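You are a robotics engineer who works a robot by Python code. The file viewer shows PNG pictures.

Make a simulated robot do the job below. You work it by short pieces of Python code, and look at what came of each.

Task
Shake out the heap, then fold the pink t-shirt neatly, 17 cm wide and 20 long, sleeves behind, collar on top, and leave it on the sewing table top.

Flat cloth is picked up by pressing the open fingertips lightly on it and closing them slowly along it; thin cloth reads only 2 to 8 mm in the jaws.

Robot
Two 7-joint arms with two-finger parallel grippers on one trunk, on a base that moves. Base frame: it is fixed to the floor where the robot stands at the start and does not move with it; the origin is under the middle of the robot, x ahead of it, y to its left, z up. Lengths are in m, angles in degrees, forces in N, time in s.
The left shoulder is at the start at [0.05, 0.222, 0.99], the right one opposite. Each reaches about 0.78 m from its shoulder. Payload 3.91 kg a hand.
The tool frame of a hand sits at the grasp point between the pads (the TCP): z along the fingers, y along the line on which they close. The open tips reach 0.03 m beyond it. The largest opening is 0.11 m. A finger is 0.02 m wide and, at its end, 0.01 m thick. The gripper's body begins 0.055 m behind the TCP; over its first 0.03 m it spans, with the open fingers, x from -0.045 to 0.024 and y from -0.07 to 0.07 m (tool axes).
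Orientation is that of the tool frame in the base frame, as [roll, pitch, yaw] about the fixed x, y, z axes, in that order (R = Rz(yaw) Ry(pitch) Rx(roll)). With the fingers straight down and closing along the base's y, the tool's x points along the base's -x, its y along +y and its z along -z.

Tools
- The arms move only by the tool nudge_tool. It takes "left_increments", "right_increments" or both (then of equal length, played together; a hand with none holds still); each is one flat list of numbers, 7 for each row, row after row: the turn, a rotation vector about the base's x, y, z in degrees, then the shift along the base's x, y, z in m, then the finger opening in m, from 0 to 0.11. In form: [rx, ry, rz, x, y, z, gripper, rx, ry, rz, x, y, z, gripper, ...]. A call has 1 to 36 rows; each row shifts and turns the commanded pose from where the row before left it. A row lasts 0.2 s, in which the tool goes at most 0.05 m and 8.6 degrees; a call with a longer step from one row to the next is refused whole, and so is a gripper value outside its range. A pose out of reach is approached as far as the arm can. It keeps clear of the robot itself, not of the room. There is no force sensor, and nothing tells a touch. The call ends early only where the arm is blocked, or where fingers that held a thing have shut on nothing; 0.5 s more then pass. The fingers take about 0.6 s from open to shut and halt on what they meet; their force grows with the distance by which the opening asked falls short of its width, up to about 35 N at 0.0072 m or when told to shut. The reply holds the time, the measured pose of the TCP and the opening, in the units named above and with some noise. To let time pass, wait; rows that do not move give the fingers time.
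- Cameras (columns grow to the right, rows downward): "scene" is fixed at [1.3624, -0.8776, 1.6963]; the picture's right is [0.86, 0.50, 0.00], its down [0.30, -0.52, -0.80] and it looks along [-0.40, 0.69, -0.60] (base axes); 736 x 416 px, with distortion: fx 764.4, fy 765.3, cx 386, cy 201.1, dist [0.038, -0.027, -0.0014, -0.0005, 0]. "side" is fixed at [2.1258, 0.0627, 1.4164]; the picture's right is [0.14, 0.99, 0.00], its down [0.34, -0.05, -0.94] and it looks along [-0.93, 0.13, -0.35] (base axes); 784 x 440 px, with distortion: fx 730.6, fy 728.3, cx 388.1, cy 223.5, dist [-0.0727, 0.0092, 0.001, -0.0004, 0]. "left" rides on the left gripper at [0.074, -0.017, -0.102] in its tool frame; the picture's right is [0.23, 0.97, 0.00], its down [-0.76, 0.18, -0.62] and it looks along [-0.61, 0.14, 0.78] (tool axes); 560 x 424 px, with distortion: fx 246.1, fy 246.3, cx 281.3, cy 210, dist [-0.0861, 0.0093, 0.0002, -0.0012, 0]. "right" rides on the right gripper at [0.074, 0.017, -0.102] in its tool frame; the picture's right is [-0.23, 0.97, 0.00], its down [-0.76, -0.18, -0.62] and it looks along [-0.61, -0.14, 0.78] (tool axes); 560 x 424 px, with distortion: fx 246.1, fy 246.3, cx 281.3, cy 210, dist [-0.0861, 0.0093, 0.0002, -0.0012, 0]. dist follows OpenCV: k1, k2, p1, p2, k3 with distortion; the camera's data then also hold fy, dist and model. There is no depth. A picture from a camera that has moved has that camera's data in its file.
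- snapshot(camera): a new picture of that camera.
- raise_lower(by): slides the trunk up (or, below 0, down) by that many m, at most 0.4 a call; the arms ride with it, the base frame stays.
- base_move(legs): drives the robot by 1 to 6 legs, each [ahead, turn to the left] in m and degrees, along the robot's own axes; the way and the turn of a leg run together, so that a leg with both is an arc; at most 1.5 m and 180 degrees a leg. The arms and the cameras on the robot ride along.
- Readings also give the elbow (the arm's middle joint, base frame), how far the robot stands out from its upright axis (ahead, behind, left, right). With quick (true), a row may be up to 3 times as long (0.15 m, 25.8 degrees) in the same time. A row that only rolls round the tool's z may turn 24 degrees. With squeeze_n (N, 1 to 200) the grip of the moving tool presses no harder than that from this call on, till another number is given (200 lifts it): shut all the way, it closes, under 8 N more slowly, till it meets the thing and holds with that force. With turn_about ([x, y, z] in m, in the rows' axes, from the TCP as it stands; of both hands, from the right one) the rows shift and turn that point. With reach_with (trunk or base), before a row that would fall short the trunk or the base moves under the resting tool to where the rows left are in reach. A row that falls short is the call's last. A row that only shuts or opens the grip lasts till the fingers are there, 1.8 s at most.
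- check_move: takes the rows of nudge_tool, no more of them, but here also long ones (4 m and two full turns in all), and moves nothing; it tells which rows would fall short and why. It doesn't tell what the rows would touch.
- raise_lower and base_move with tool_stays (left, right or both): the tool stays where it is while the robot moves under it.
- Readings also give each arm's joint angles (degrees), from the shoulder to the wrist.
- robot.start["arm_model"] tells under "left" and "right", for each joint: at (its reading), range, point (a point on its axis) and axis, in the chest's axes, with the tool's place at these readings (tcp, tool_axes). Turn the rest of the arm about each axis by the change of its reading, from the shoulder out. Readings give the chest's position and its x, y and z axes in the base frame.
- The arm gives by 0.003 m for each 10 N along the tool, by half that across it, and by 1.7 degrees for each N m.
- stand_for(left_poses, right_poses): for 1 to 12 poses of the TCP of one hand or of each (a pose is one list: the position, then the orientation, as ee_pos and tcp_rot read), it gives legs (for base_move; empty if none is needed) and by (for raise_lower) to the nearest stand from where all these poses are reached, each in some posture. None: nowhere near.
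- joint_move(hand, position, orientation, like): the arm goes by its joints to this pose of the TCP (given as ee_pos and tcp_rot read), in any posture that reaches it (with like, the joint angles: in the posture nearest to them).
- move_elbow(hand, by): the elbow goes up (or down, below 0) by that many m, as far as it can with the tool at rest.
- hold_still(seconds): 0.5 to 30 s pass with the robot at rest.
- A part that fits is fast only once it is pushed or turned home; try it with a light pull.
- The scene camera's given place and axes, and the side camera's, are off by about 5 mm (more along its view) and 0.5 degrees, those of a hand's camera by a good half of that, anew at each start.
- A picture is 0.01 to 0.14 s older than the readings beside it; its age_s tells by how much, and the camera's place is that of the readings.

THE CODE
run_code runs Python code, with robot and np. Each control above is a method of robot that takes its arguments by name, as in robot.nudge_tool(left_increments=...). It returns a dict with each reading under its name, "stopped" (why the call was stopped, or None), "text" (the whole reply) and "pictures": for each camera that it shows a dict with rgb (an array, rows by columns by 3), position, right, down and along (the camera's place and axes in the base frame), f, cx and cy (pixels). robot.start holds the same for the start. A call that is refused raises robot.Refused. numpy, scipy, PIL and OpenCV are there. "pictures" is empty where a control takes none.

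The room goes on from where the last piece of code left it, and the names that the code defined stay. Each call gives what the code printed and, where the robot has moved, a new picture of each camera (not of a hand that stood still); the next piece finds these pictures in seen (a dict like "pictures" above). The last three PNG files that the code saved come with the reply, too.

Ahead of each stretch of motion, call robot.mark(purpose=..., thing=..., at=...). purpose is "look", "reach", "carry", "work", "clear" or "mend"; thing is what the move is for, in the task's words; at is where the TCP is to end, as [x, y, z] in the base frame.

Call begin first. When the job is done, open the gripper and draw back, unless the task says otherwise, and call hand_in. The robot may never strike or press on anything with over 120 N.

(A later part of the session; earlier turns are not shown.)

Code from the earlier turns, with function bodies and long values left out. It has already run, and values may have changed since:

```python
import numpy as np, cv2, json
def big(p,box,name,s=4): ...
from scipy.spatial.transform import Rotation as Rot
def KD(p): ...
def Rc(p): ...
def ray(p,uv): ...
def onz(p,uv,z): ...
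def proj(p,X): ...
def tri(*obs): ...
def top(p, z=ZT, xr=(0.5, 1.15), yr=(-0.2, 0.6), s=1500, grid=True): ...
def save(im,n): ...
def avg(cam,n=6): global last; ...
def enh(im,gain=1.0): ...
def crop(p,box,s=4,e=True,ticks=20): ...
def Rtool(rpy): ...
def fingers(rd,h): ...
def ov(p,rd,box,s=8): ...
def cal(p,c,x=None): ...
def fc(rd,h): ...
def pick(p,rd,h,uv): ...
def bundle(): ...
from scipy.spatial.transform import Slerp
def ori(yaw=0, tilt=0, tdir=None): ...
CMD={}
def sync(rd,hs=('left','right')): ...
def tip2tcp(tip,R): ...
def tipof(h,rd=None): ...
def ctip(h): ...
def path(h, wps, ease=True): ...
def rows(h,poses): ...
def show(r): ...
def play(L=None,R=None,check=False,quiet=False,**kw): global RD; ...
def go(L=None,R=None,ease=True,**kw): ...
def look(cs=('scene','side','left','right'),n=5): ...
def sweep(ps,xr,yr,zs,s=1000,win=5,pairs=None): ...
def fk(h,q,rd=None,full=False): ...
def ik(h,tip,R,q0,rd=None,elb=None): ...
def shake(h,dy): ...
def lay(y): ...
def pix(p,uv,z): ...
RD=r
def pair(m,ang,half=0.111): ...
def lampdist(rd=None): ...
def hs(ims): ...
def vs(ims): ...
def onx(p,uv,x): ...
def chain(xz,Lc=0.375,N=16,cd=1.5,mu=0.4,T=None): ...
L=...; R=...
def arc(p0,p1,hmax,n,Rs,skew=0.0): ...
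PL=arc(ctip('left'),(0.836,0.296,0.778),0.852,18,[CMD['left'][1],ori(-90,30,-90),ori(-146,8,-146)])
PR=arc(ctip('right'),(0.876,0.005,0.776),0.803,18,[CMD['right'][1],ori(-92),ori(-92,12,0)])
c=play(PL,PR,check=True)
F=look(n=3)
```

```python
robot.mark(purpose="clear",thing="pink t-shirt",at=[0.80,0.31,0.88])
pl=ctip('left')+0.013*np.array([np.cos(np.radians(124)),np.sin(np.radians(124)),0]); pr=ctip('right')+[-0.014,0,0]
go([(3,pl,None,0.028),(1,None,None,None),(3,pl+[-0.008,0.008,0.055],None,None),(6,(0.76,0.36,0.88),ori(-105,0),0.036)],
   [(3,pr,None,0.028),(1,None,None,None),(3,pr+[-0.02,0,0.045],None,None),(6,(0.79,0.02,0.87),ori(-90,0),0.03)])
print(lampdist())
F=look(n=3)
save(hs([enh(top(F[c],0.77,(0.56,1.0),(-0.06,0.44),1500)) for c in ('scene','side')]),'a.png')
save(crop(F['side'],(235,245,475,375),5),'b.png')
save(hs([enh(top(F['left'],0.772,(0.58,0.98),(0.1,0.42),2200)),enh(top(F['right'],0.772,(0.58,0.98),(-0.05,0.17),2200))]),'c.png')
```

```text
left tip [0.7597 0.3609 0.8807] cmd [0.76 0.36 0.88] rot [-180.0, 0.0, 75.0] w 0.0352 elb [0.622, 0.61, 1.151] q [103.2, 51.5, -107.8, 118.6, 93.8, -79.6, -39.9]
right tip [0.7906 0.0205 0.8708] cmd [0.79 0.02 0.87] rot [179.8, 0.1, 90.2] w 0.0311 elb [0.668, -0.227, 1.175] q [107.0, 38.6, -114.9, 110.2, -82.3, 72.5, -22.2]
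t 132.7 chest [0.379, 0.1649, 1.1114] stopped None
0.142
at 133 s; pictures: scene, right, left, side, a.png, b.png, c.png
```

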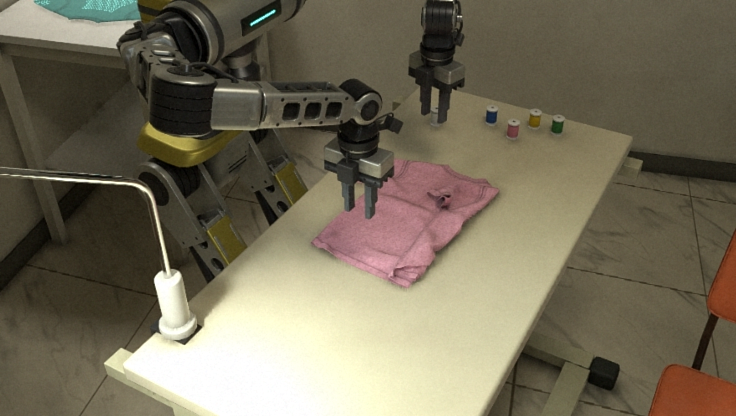

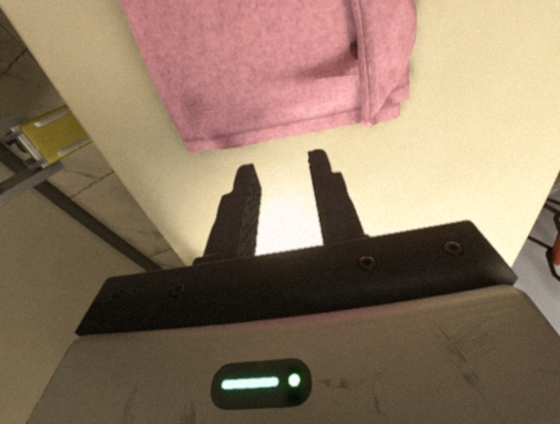

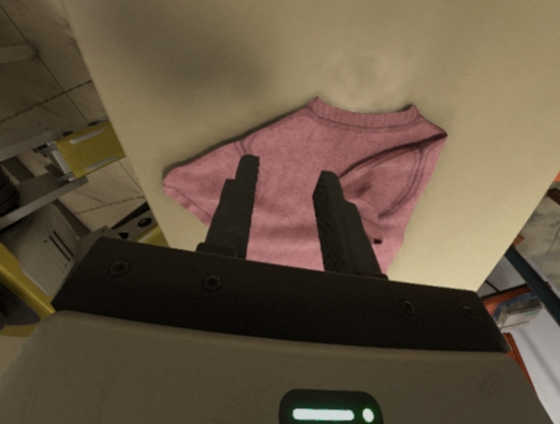

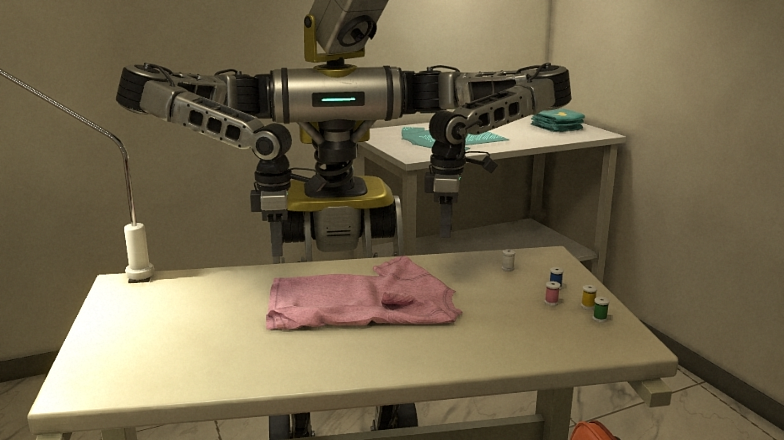

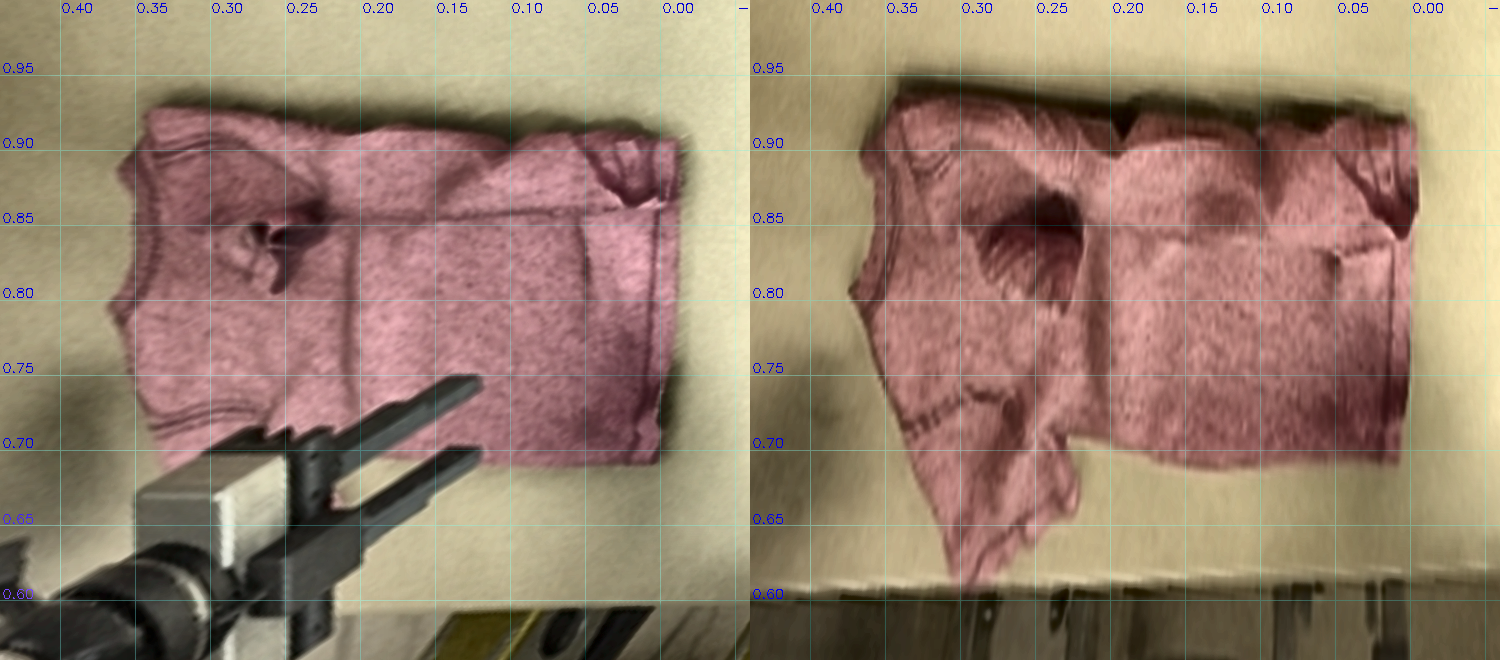

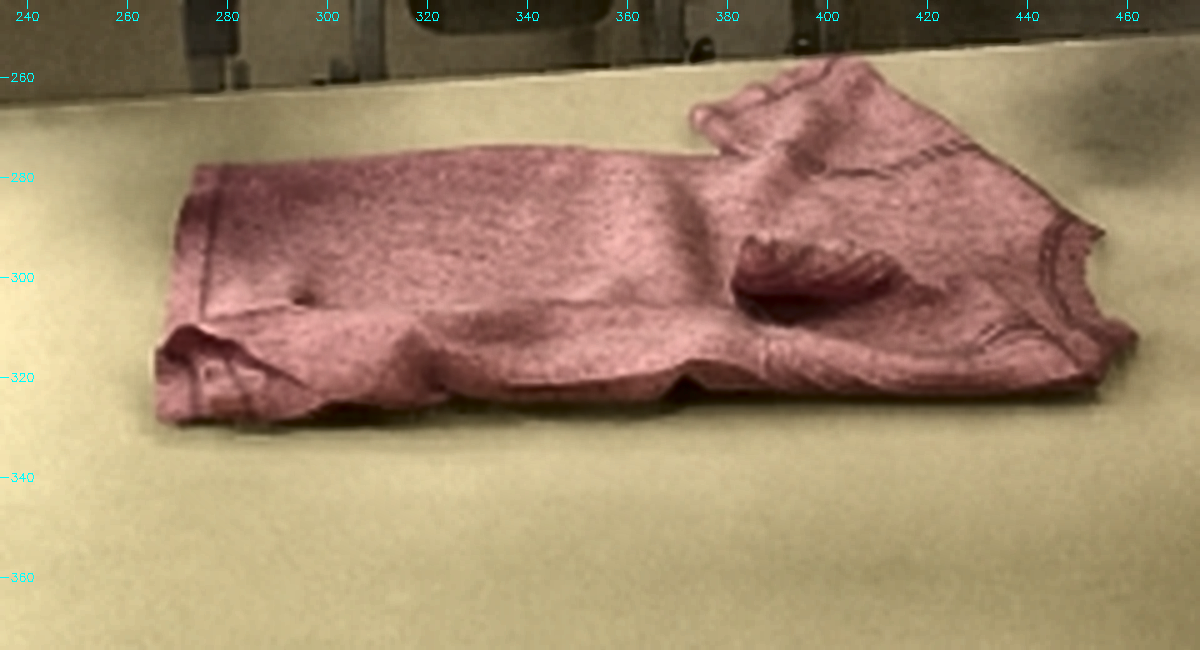

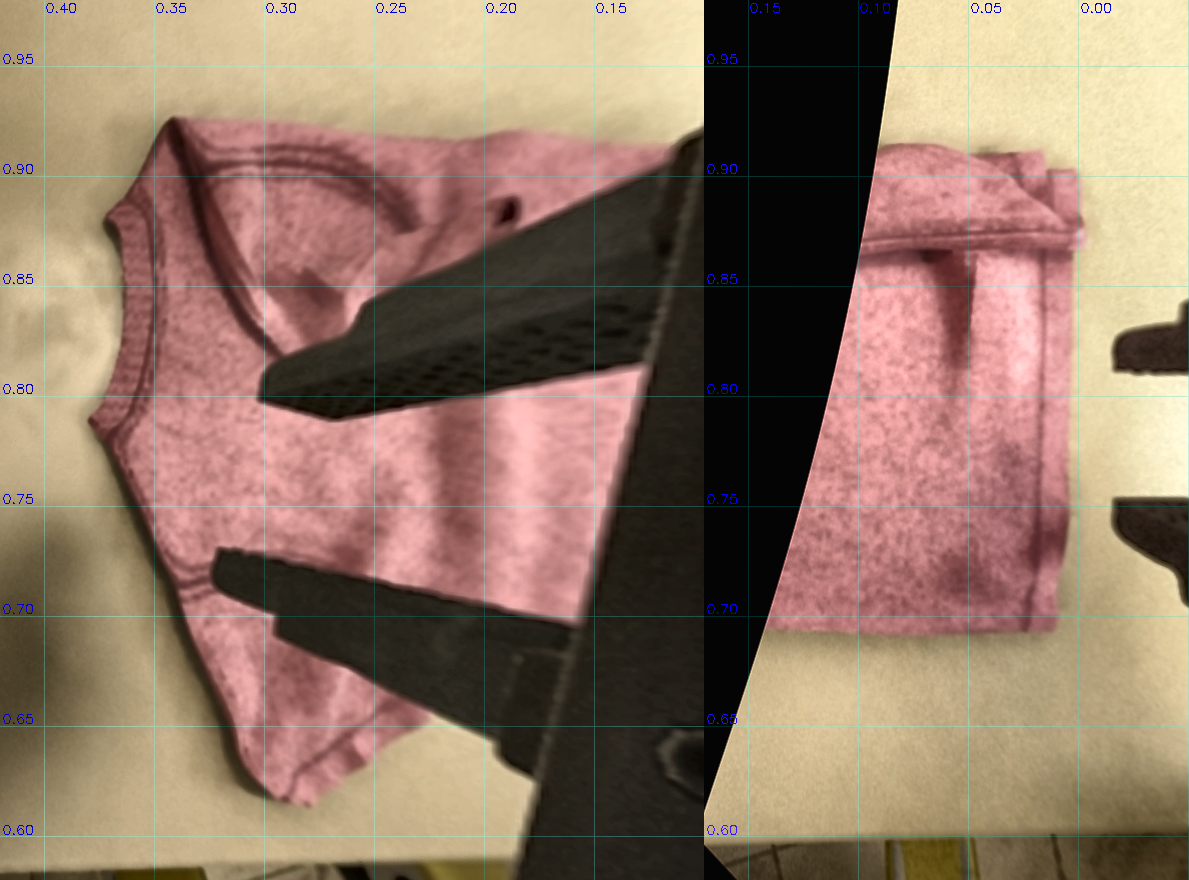

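```python
F=look(n=6)
save(hs([crop(F['scene'],(415,175,475,220),12,True,5),crop(F['side'],(370,280,430,325),12,True,5)]),'a.png')
save(crop(F['left'],(290,90,460,270),6,True,10),'b.png')
for z in (0.775,0.785,0.795,0.805):
    X=onz(F['left'],[(378,241)],z); print(z,X.round(3),proj(F['scene'],X).round(1).tolist(),proj(F['side'],X).round(1).tolist())
def mask(p):
    im=cv2.GaussianBlur(p['rgb'].astype('f4'),(0,0),0.6); r_,g_,b_=im[...,0]+1,im[...,1]+1,im[...,2]+1
    return np.log(r_/g_)+0.8*np.log(b_/g_)
def outline(p,z=0.77,xr=(0.56,1.05),yr=(-0.12,0.46),s=1000,th=0.17):
    q=dict(p);q['rgb']=mask(p).astype('f4');return top(q,z,xr,yr,s,False)>th
for c in ('scene','side','left','right'):
    m=outline(F[c]); print(c)
    print([(round(y,2),round(1.05-np.where(m[:,int((0.46-y)*1000)])[0].max()/1000,3),round(1.05-np.where(m[:,int((0.46-y)*1000)])[0].min()/1000,3)) for y in (0.34,0.3,0.25,0.2,0.17,0.13,0.09,0.05,0.02) if m[:,int((0.46-y)*1000)].any()])
```

```text
0.775 [0.883 0.192 0.775] [[447.3, 219.1]] [[370.3, 311.5]]
0.785 [0.878 0.203 0.785] [[447.5, 211.3]] [[375.4, 305.2]]
0.795 [0.873 0.213 0.795] [[447.8, 203.6]] [[380.5, 298.9]]
0.805 [0.868 0.224 0.805] [[448.0, 195.9]] [[385.5, 292.7]]
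scene
[(0.34, np.float64(0.723), np.float64(0.926)), (0.3, np.float64(0.7), np.float64(0.927)), (0.25, np.float64(0.71), np.float64(0.92)), (0.2, np.float64(0.718), np.float64(0.913)), (0.17, np.float64(0.696), np.float64(0.917)), (0.13, np.float64(0.7), np.float64(0.913)), (0.09, np.float64(0.69), np.float64(0.908)), (0.05, np.float64(0.691), np.float64(0.912)), (0.02, np.float64(0.692), np.float64(0.911))]
side
[(0.34, np.float64(0.723), np.float64(0.933)), (0.3, np.float64(0.61), np.float64(0.935)), (0.25, np.float64(0.64), np.float64(0.928)), (0.2, np.float64(0.708), np.float64(0.917)), (0.17, np.float64(0.696), np.float64(0.922)), (0.13, np.float64(0.69), np.float64(0.916)), (0.09, np.float64(0.693), np.float64(0.918)), (0.05, np.float64(0.695), np.float64(0.921)), (0.02, np.float64(0.694), np.float64(0.917))]
left
[(0.34, np.float64(0.712), np.float64(0.927)), (0.3, np.float64(0.621), np.float64(0.926)), (0.25, np.float64(0.634), np.float64(0.92)), (0.2, np.float64(0.704), np.float64(0.918)), (0.17, np.float64(0.697), np.float64(0.92)), (0.13, np.float64(0.776), np.float64(0.914))]
right
[(0.13, np.float64(0.693), np.float64(0.738)), (0.09, np.float64(0.691), np.float64(0.913)), (0.05, np.float64(0.692), np.float64(0.91)), (0.02, np.float64(0.693), np.float64(0.912))]
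at 133 s; pictures: a.png, b.png
```

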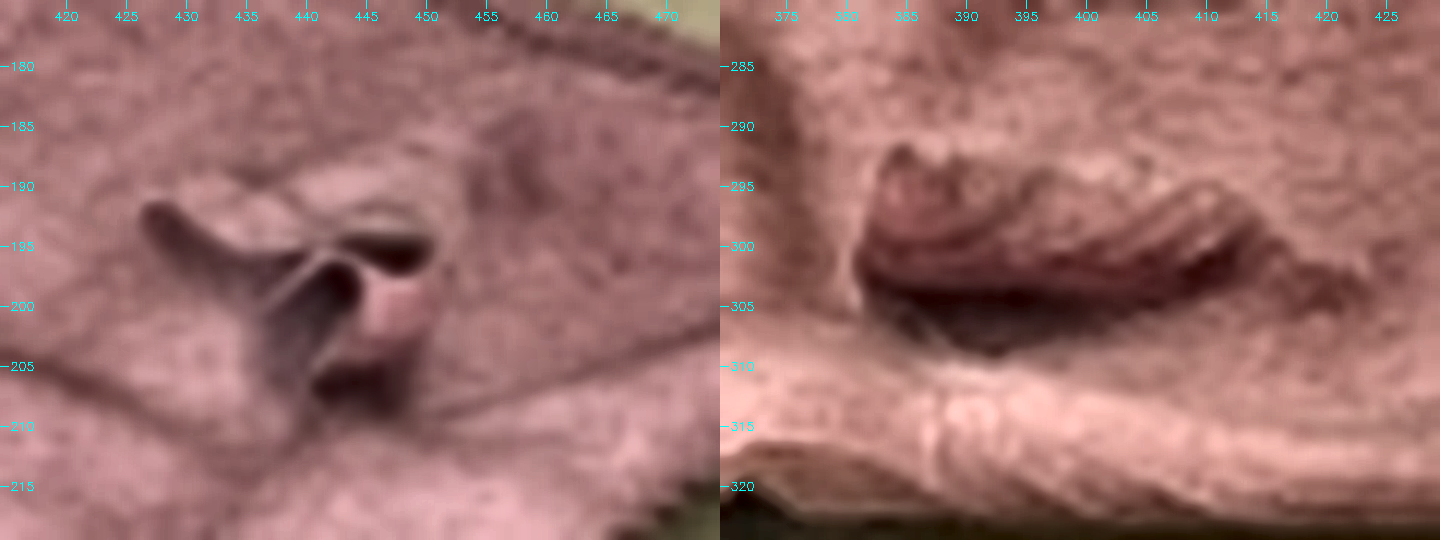

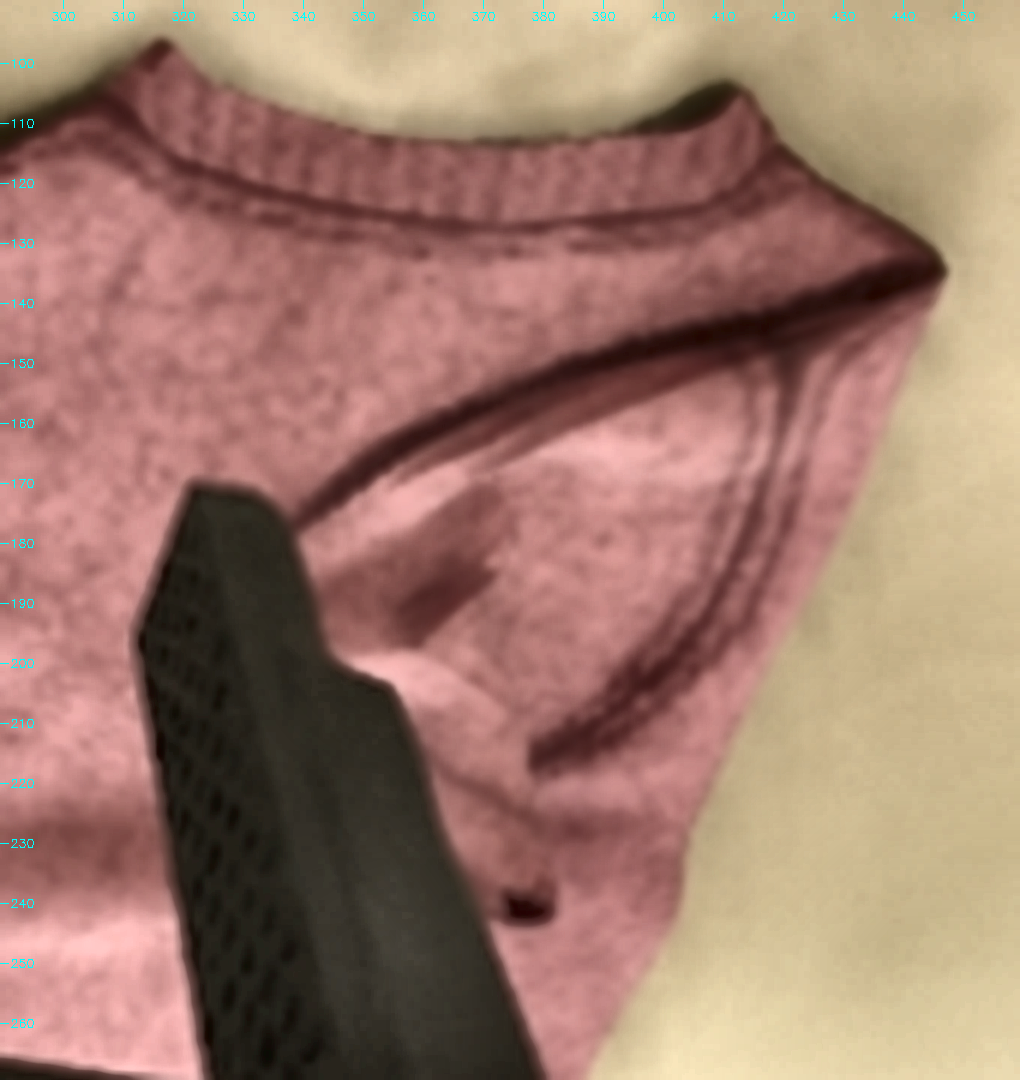

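```python
L=[(5,(0.885,0.285,0.825),ori(-140),0.016),(2,(0.887,0.268,0.789),None,None),(3,(0.845,0.238,0.779),None,None),(3,(0.80,0.208,0.775),None,None),(2,(0.775,0.205,0.805),ori(-130),None),(6,(0.655,0.295,0.835),ori(-90),0.034)]
R=[(8,(0.70,0.024,0.83),ori(-90,8,-90),0.028)]
c=go(L,R,check=True)
if 'every row is in reach' in c['text']:
    robot.mark(purpose="work",thing="pink t-shirt, smooth the far cuff flat",at=[0.80,0.208,0.805])
    PL,PR=path('left',L),path('right',R); PR+= [PR[-1]]*(len(PL)-len(PR))
    play(PL,PR)
print(lampdist())
F=look(n=3)
save(hs([enh(top(F[c],0.77,(0.56,1.0),(-0.06,0.44),1500)) for c in ('scene','side')]),'a.png')
save(crop(F['side'],(235,245,475,375),5),'b.png')
save(hs([enh(top(F['left'],0.77,(0.58,0.94),(0.18,0.40),3000)),enh(top(F['right'],0.767,(0.62,0.80),(-0.03,0.09),3000))]),'c.png')
```

```text
left_increments 21 max step 0.039 7.0
right_increments 21 max step 0.016 1.0
every row is in reach
left tip [0.6549 0.2958 0.8346] cmd [0.655 0.295 0.835] rot [179.9, -0.1, 90.2] w 0.034 elb [0.659, 0.575, 1.126] q [94.1, 42.2, -109.4, 136.9, 79.7, -76.6, 5.2]
right tip [0.7012 0.0243 0.8302] cmd [0.7   0.024 0.83 ] rot [179.9, 8.1, 90.0] w 0.0281 elb [0.683, -0.204, 1.173] q [105.3, 33.3, -121.1, 126.4, -92.9, 72.5, 0.6]
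t 137.4 chest [0.3791, 0.1647, 1.1154] stopped None
0.157
at 137 s; pictures: scene, right, left, side, a.png, b.png, c.png
```

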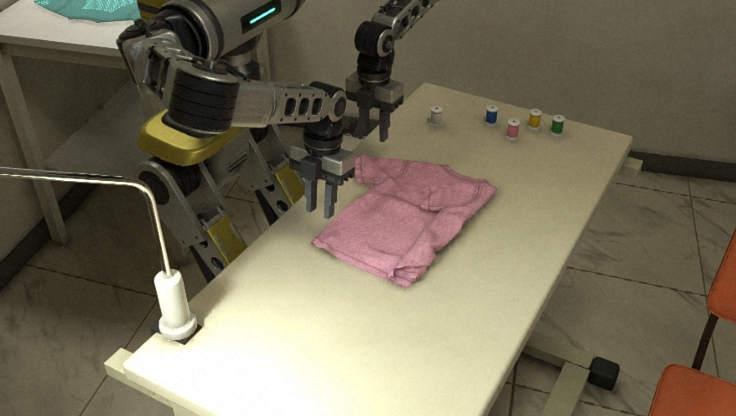

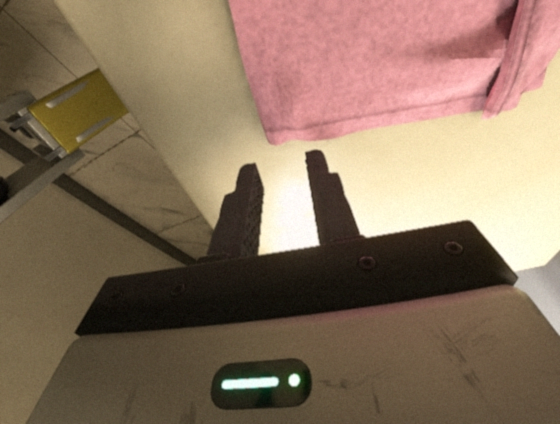

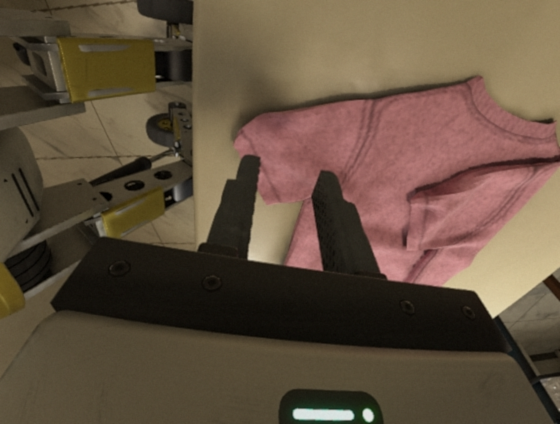

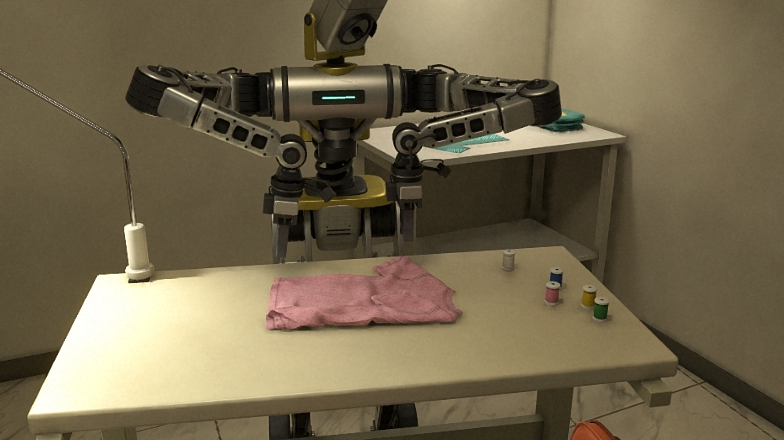

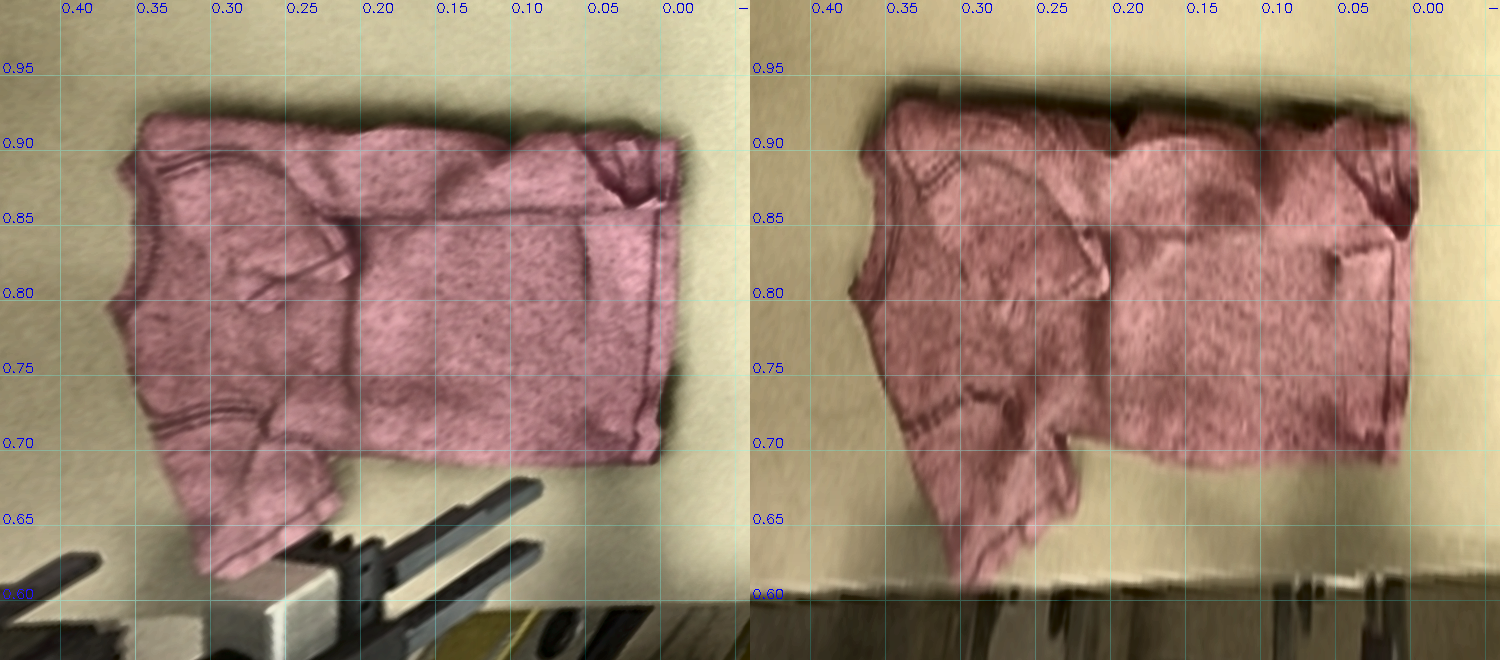

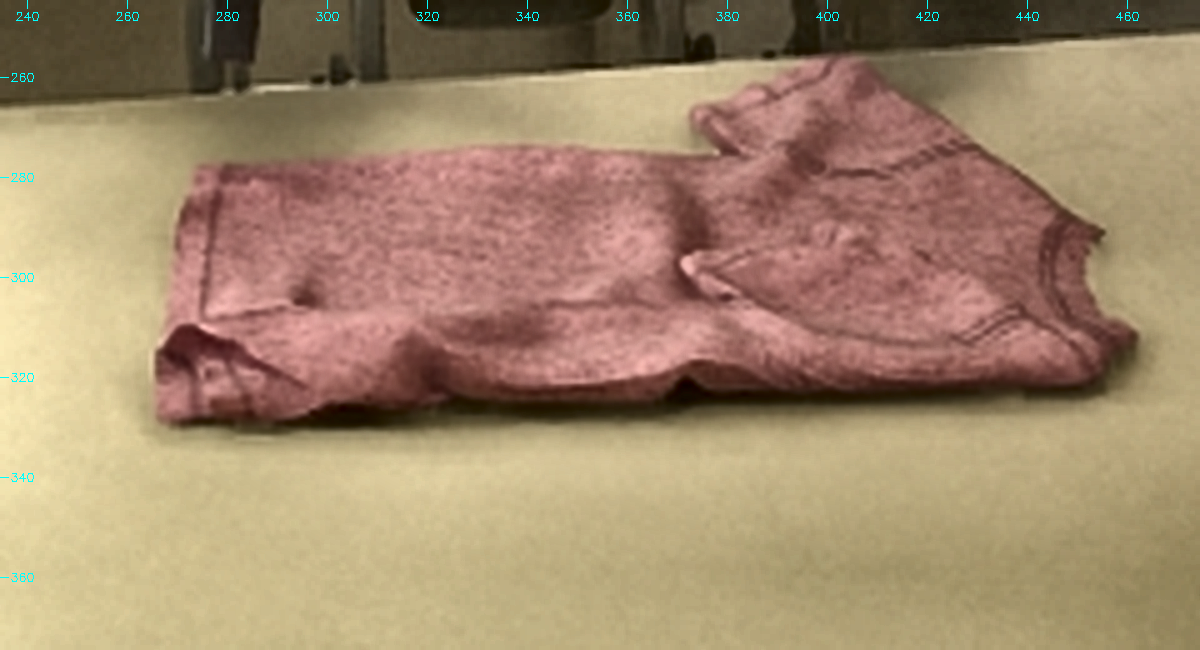

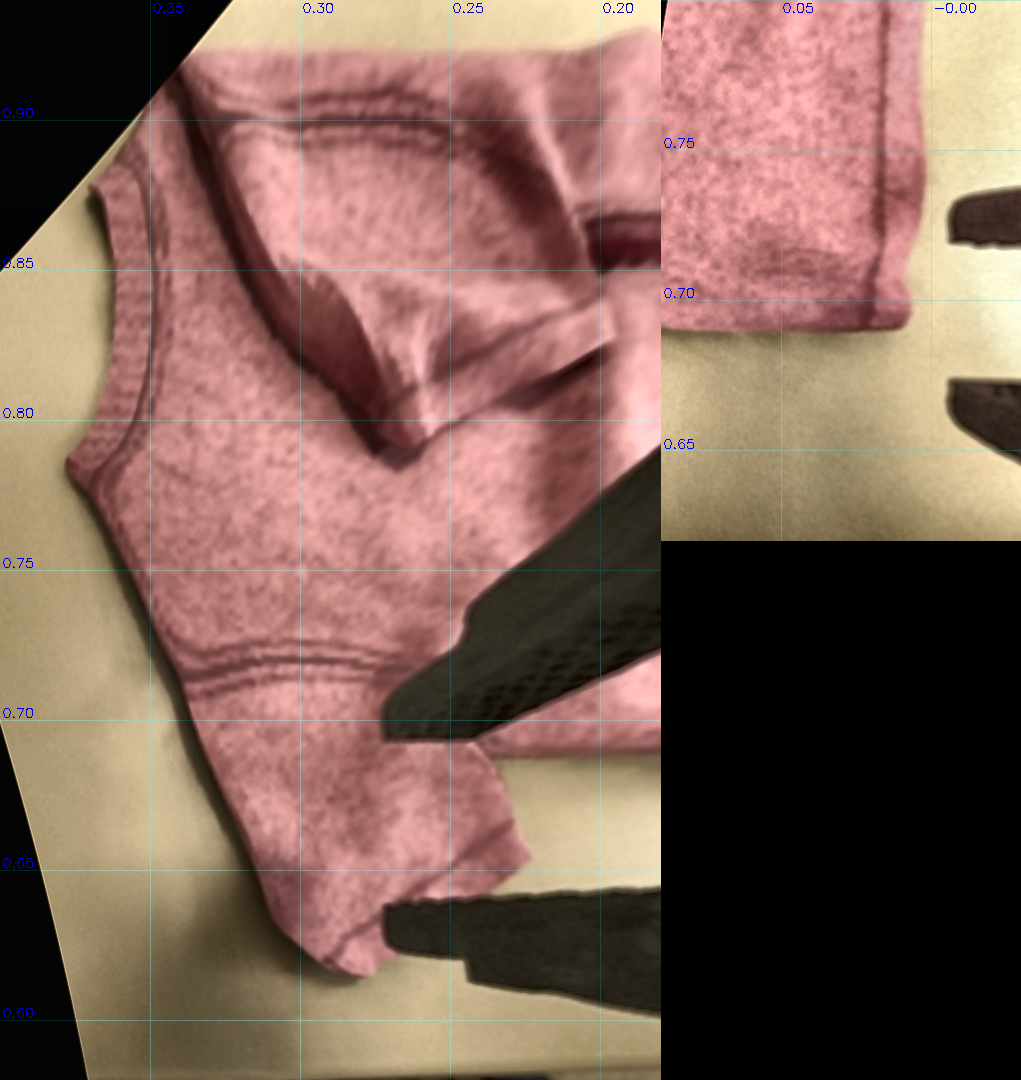

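```python
robot.mark(purpose="reach",thing="pink t-shirt, near cuff and near hem corner",at=[0.622,0.285,0.793])
L=[(3,(0.623,0.286,0.79),None,0.032),(3,(0.622,0.285,0.7623),None,None)]
R=[(3,(0.693,0.023,0.787),None,0.026),(3,(0.693,0.023,0.7635),None,None)]
c=go(L,R,check=True)
if 'every row is in reach' in c['text']:
    go(L,R); print(lampdist())
    robot.mark(purpose="work",thing="pink t-shirt, fold near side and sleeve onto the back",at=[0.86,0.285,0.81])
    go([(6,ctip('left')+[0.012,0,0],None,0.0),(1,None,None,0.0)],[(6,ctip('right')+[0.010,0,0],None,0.0),(1,None,None,0.0)],ease=False)
F=look(n=3)
save(hs([enh(top(F[c],0.77,(0.56,1.0),(-0.06,0.44),1500)) for c in ('scene','side')]),'a.png')
save(hs([crop(F['right'],(180,40,400,230),4),crop(F['left'],(200,60,420,260),4)]),'c.png')
```

```text
left_increments 6 max step 0.022 0.0
right_increments 6 max step 0.017 0.0
every row is in reach
left tip [0.6218 0.2857 0.7627] cmd [0.622  0.285  0.7623] rot [180.0, -0.3, 90.2] w 0.0311 elb [0.673, 0.552, 1.078] q [83.7, 36.6, -118.1, 136.1, 62.6, -72.7, 14.8]
right tip [0.6941 0.0232 0.7638] cmd [0.693  0.023  0.7635] rot [179.9, 8.1, 90.1] w 0.0252 elb [0.696, -0.193, 1.131] q [96.1, 30.6, -126.0, 122.9, -104.0, 67.8, 4.6]
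t 138.9 chest [0.3789, 0.1647, 1.1148] stopped None
0.142
left tip [0.634  0.2855 0.7626] cmd [0.634  0.285  0.7623] rot [-179.9, -0.1, 89.9] w 0.0026 elb [0.673, 0.554, 1.081] q [84.3, 37.0, -117.4, 133.9, 64.5, -71.8, 11.7]
right tip [0.7041 0.0233 0.7644] cmd [0.703  0.023  0.7635] rot [179.9, 8.1, 90.0] w 0.0026 elb [0.696, -0.193, 1.132] q [96.2, 30.6, -125.6, 121.0, -102.8, 67.7, 2.5]
t 140.3 chest [0.3789, 0.1647, 1.1147] stopped None
at 140 s; pictures: scene, right, left, side, a.png, c.png
```

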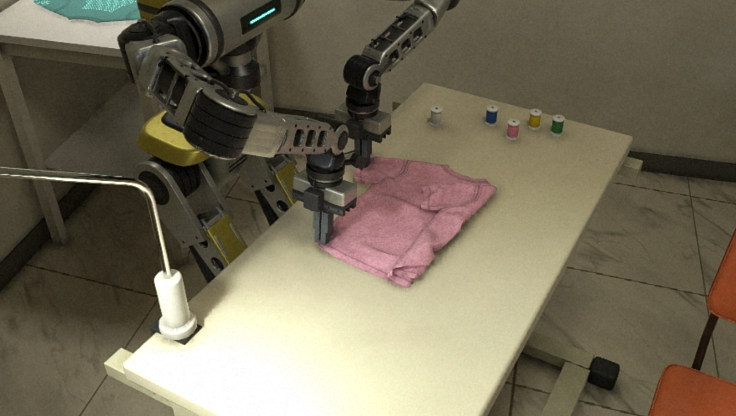

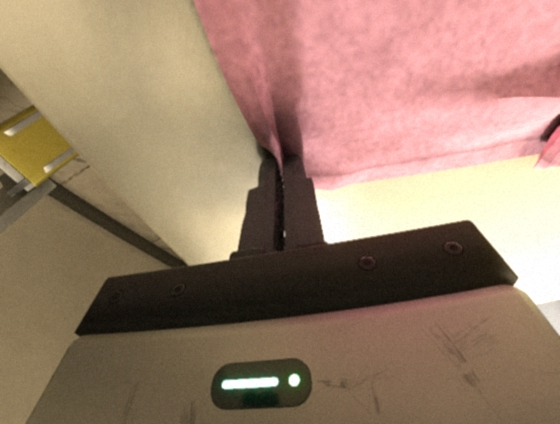

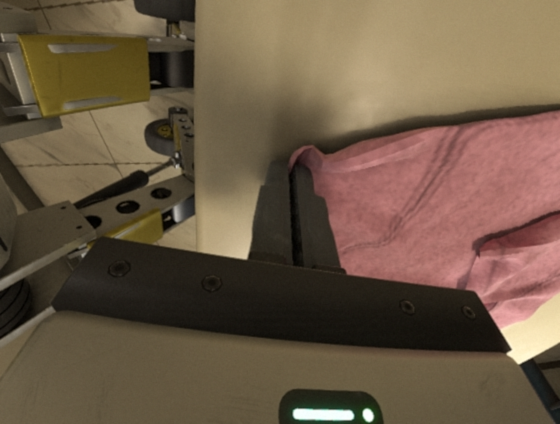

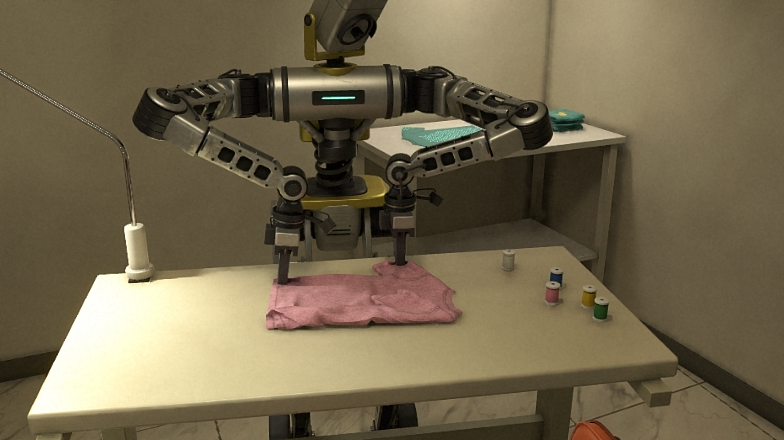

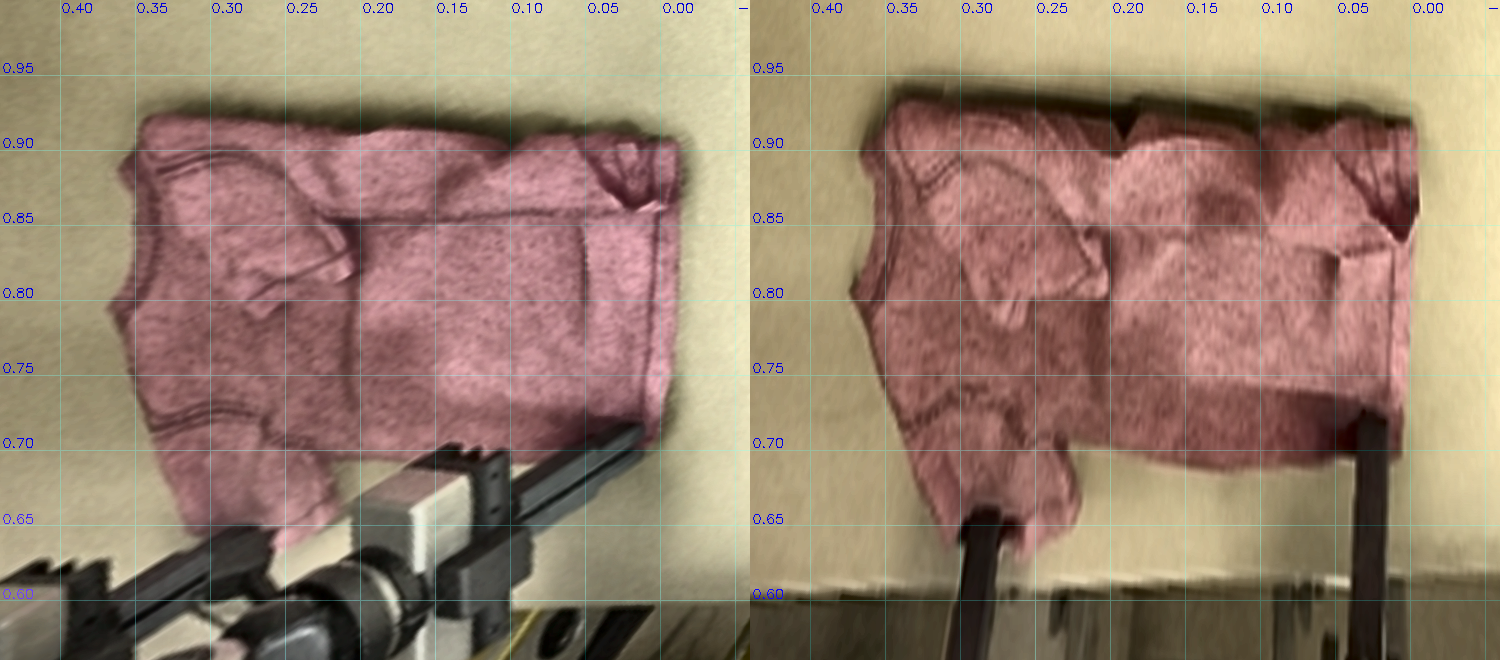

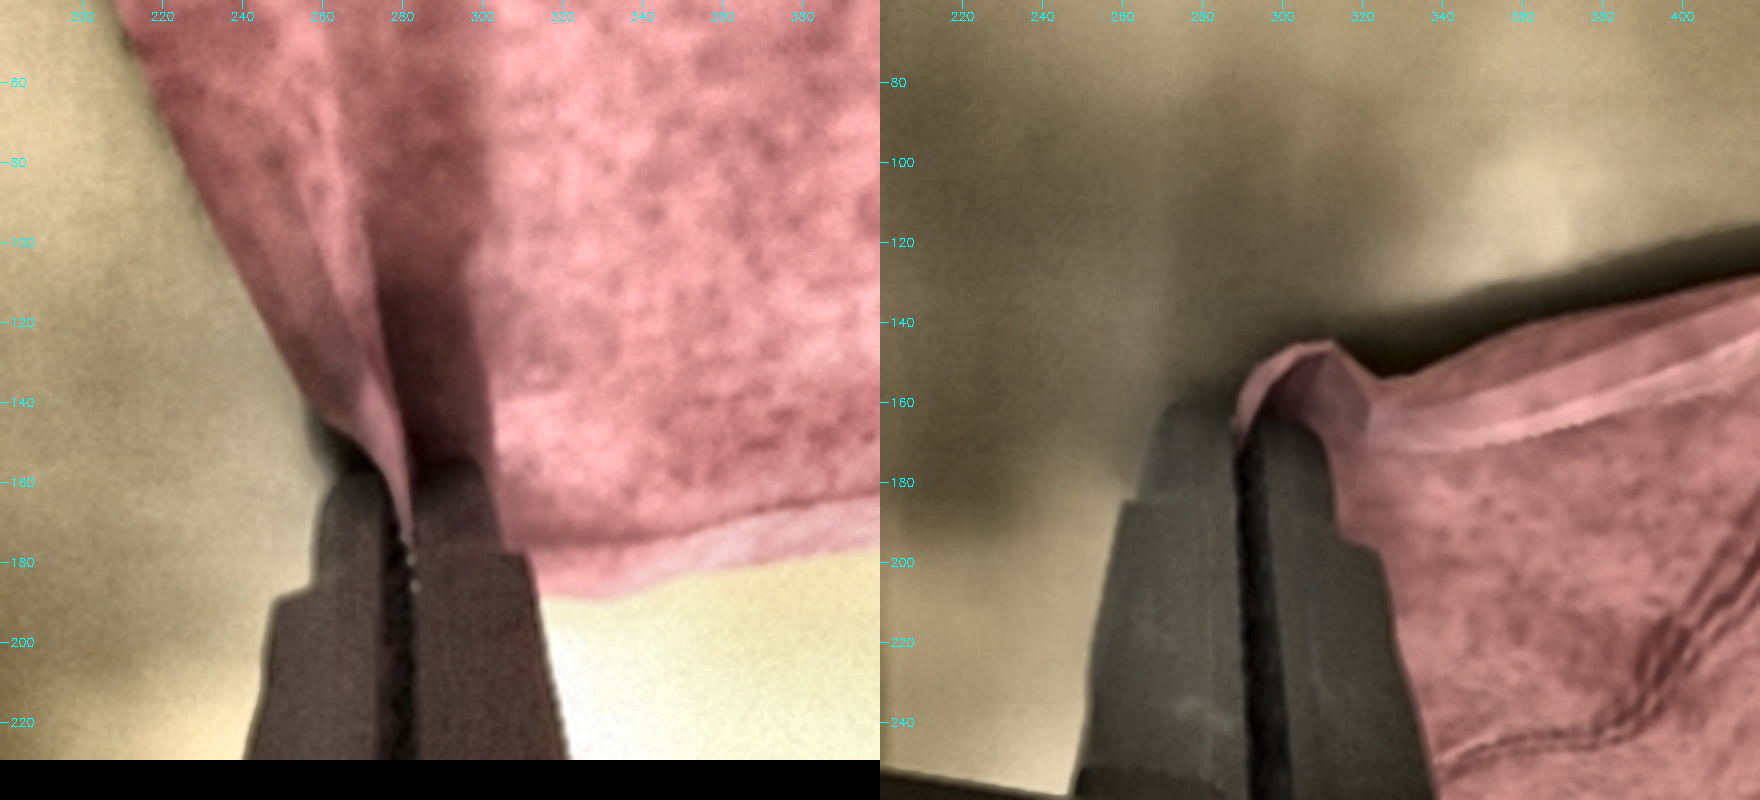

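```python
PL=arc(ctip('left'),(0.858,0.280,0.784),0.862,16,[CMD['left'][1],ori(-91),ori(-93,15,180)])
PR=arc(ctip('right'),(0.777,0.021,0.776),0.80,16,[CMD['right'][1],ori(-91,6,-90),ori(-93,12,200)])
c=play(PL,PR,check=True)
if 'every row is in reach' in c['text']: play(PL,PR)
print(lampdist())
F=look(n=3)
save(hs([enh(top(F[c],0.77,(0.66,1.0),(-0.06,0.44),1500)) for c in ('scene','side')]),'a.png')
save(crop(F['side'],(235,245,475,375),5),'b.png')
save(hs([crop(F['right'],(150,0,500,230),3),crop(F['left'],(60,0,420,260),3)]),'c.png')
def widths(F,cs,ys=(0.34,0.3,0.25,0.2,0.17,0.13,0.09,0.05,0.02),z=0.77):
    for c in cs:
        m=outline(F[c],z); o=[]
        for y in ys:
            k=np.where(m[:,int((0.46-y)*1000)])[0]
            if len(k): o.append('%.2f: %.3f-%.3f'%(y,1.05-k.max()/1000,1.05-k.min()/1000))
        print(c,' | '.join(o))
widths(F,('scene','side','left','right'))
```

```text
left_increments 16 max step 0.023 2.2
right_increments 16 max step 0.008 1.6
every row is in reach
left tip [0.8576 0.2798 0.7835] cmd [0.858 0.28  0.784] rot [-165.1, 0.9, 87.1] w 0.0026 elb [0.712, 0.469, 1.08] q [84.0, 19.2, -104.1, 66.3, 102.3, -83.3, -48.1]
right tip [0.7782 0.0223 0.7764] cmd [0.777 0.021 0.776] rot [-168.9, 4.8, 87.8] w 0.0026 elb [0.699, -0.187, 1.124] q [94.0, 29.6, -119.2, 96.3, -80.3, 71.4, -24.9]
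t 144.0 chest [0.3789, 0.1647, 1.1147] stopped None
0.143
scene 0.34: 0.756-0.921 | 0.30: 0.752-0.922 | 0.25: 0.751-0.918 | 0.20: 0.747-0.913 | 0.17: 0.789-0.916 | 0.13: 0.800-0.912 | 0.09: 0.771-0.907 | 0.05: 0.747-0.911 | 0.02: 0.745-0.910
side 0.34: 0.753-0.932 | 0.30: 0.817-0.930 | 0.25: 0.749-0.927 | 0.20: 0.723-0.919 | 0.17: 0.730-0.923 | 0.13: 0.738-0.916 | 0.09: 0.740-0.918 | 0.05: 0.741-0.921 | 0.02: 0.740-0.917
left 0.34: 0.754-0.922 | 0.30: 0.749-0.922 | 0.25: 0.748-0.918 | 0.20: 0.740-0.838 | 0.17: 0.735-0.821
right 0.09: 0.746-0.862 | 0.05: 0.747-0.912 | 0.02: 0.748-0.912
at 144 s; pictures: scene, right, left, side, a.png, b.png
```

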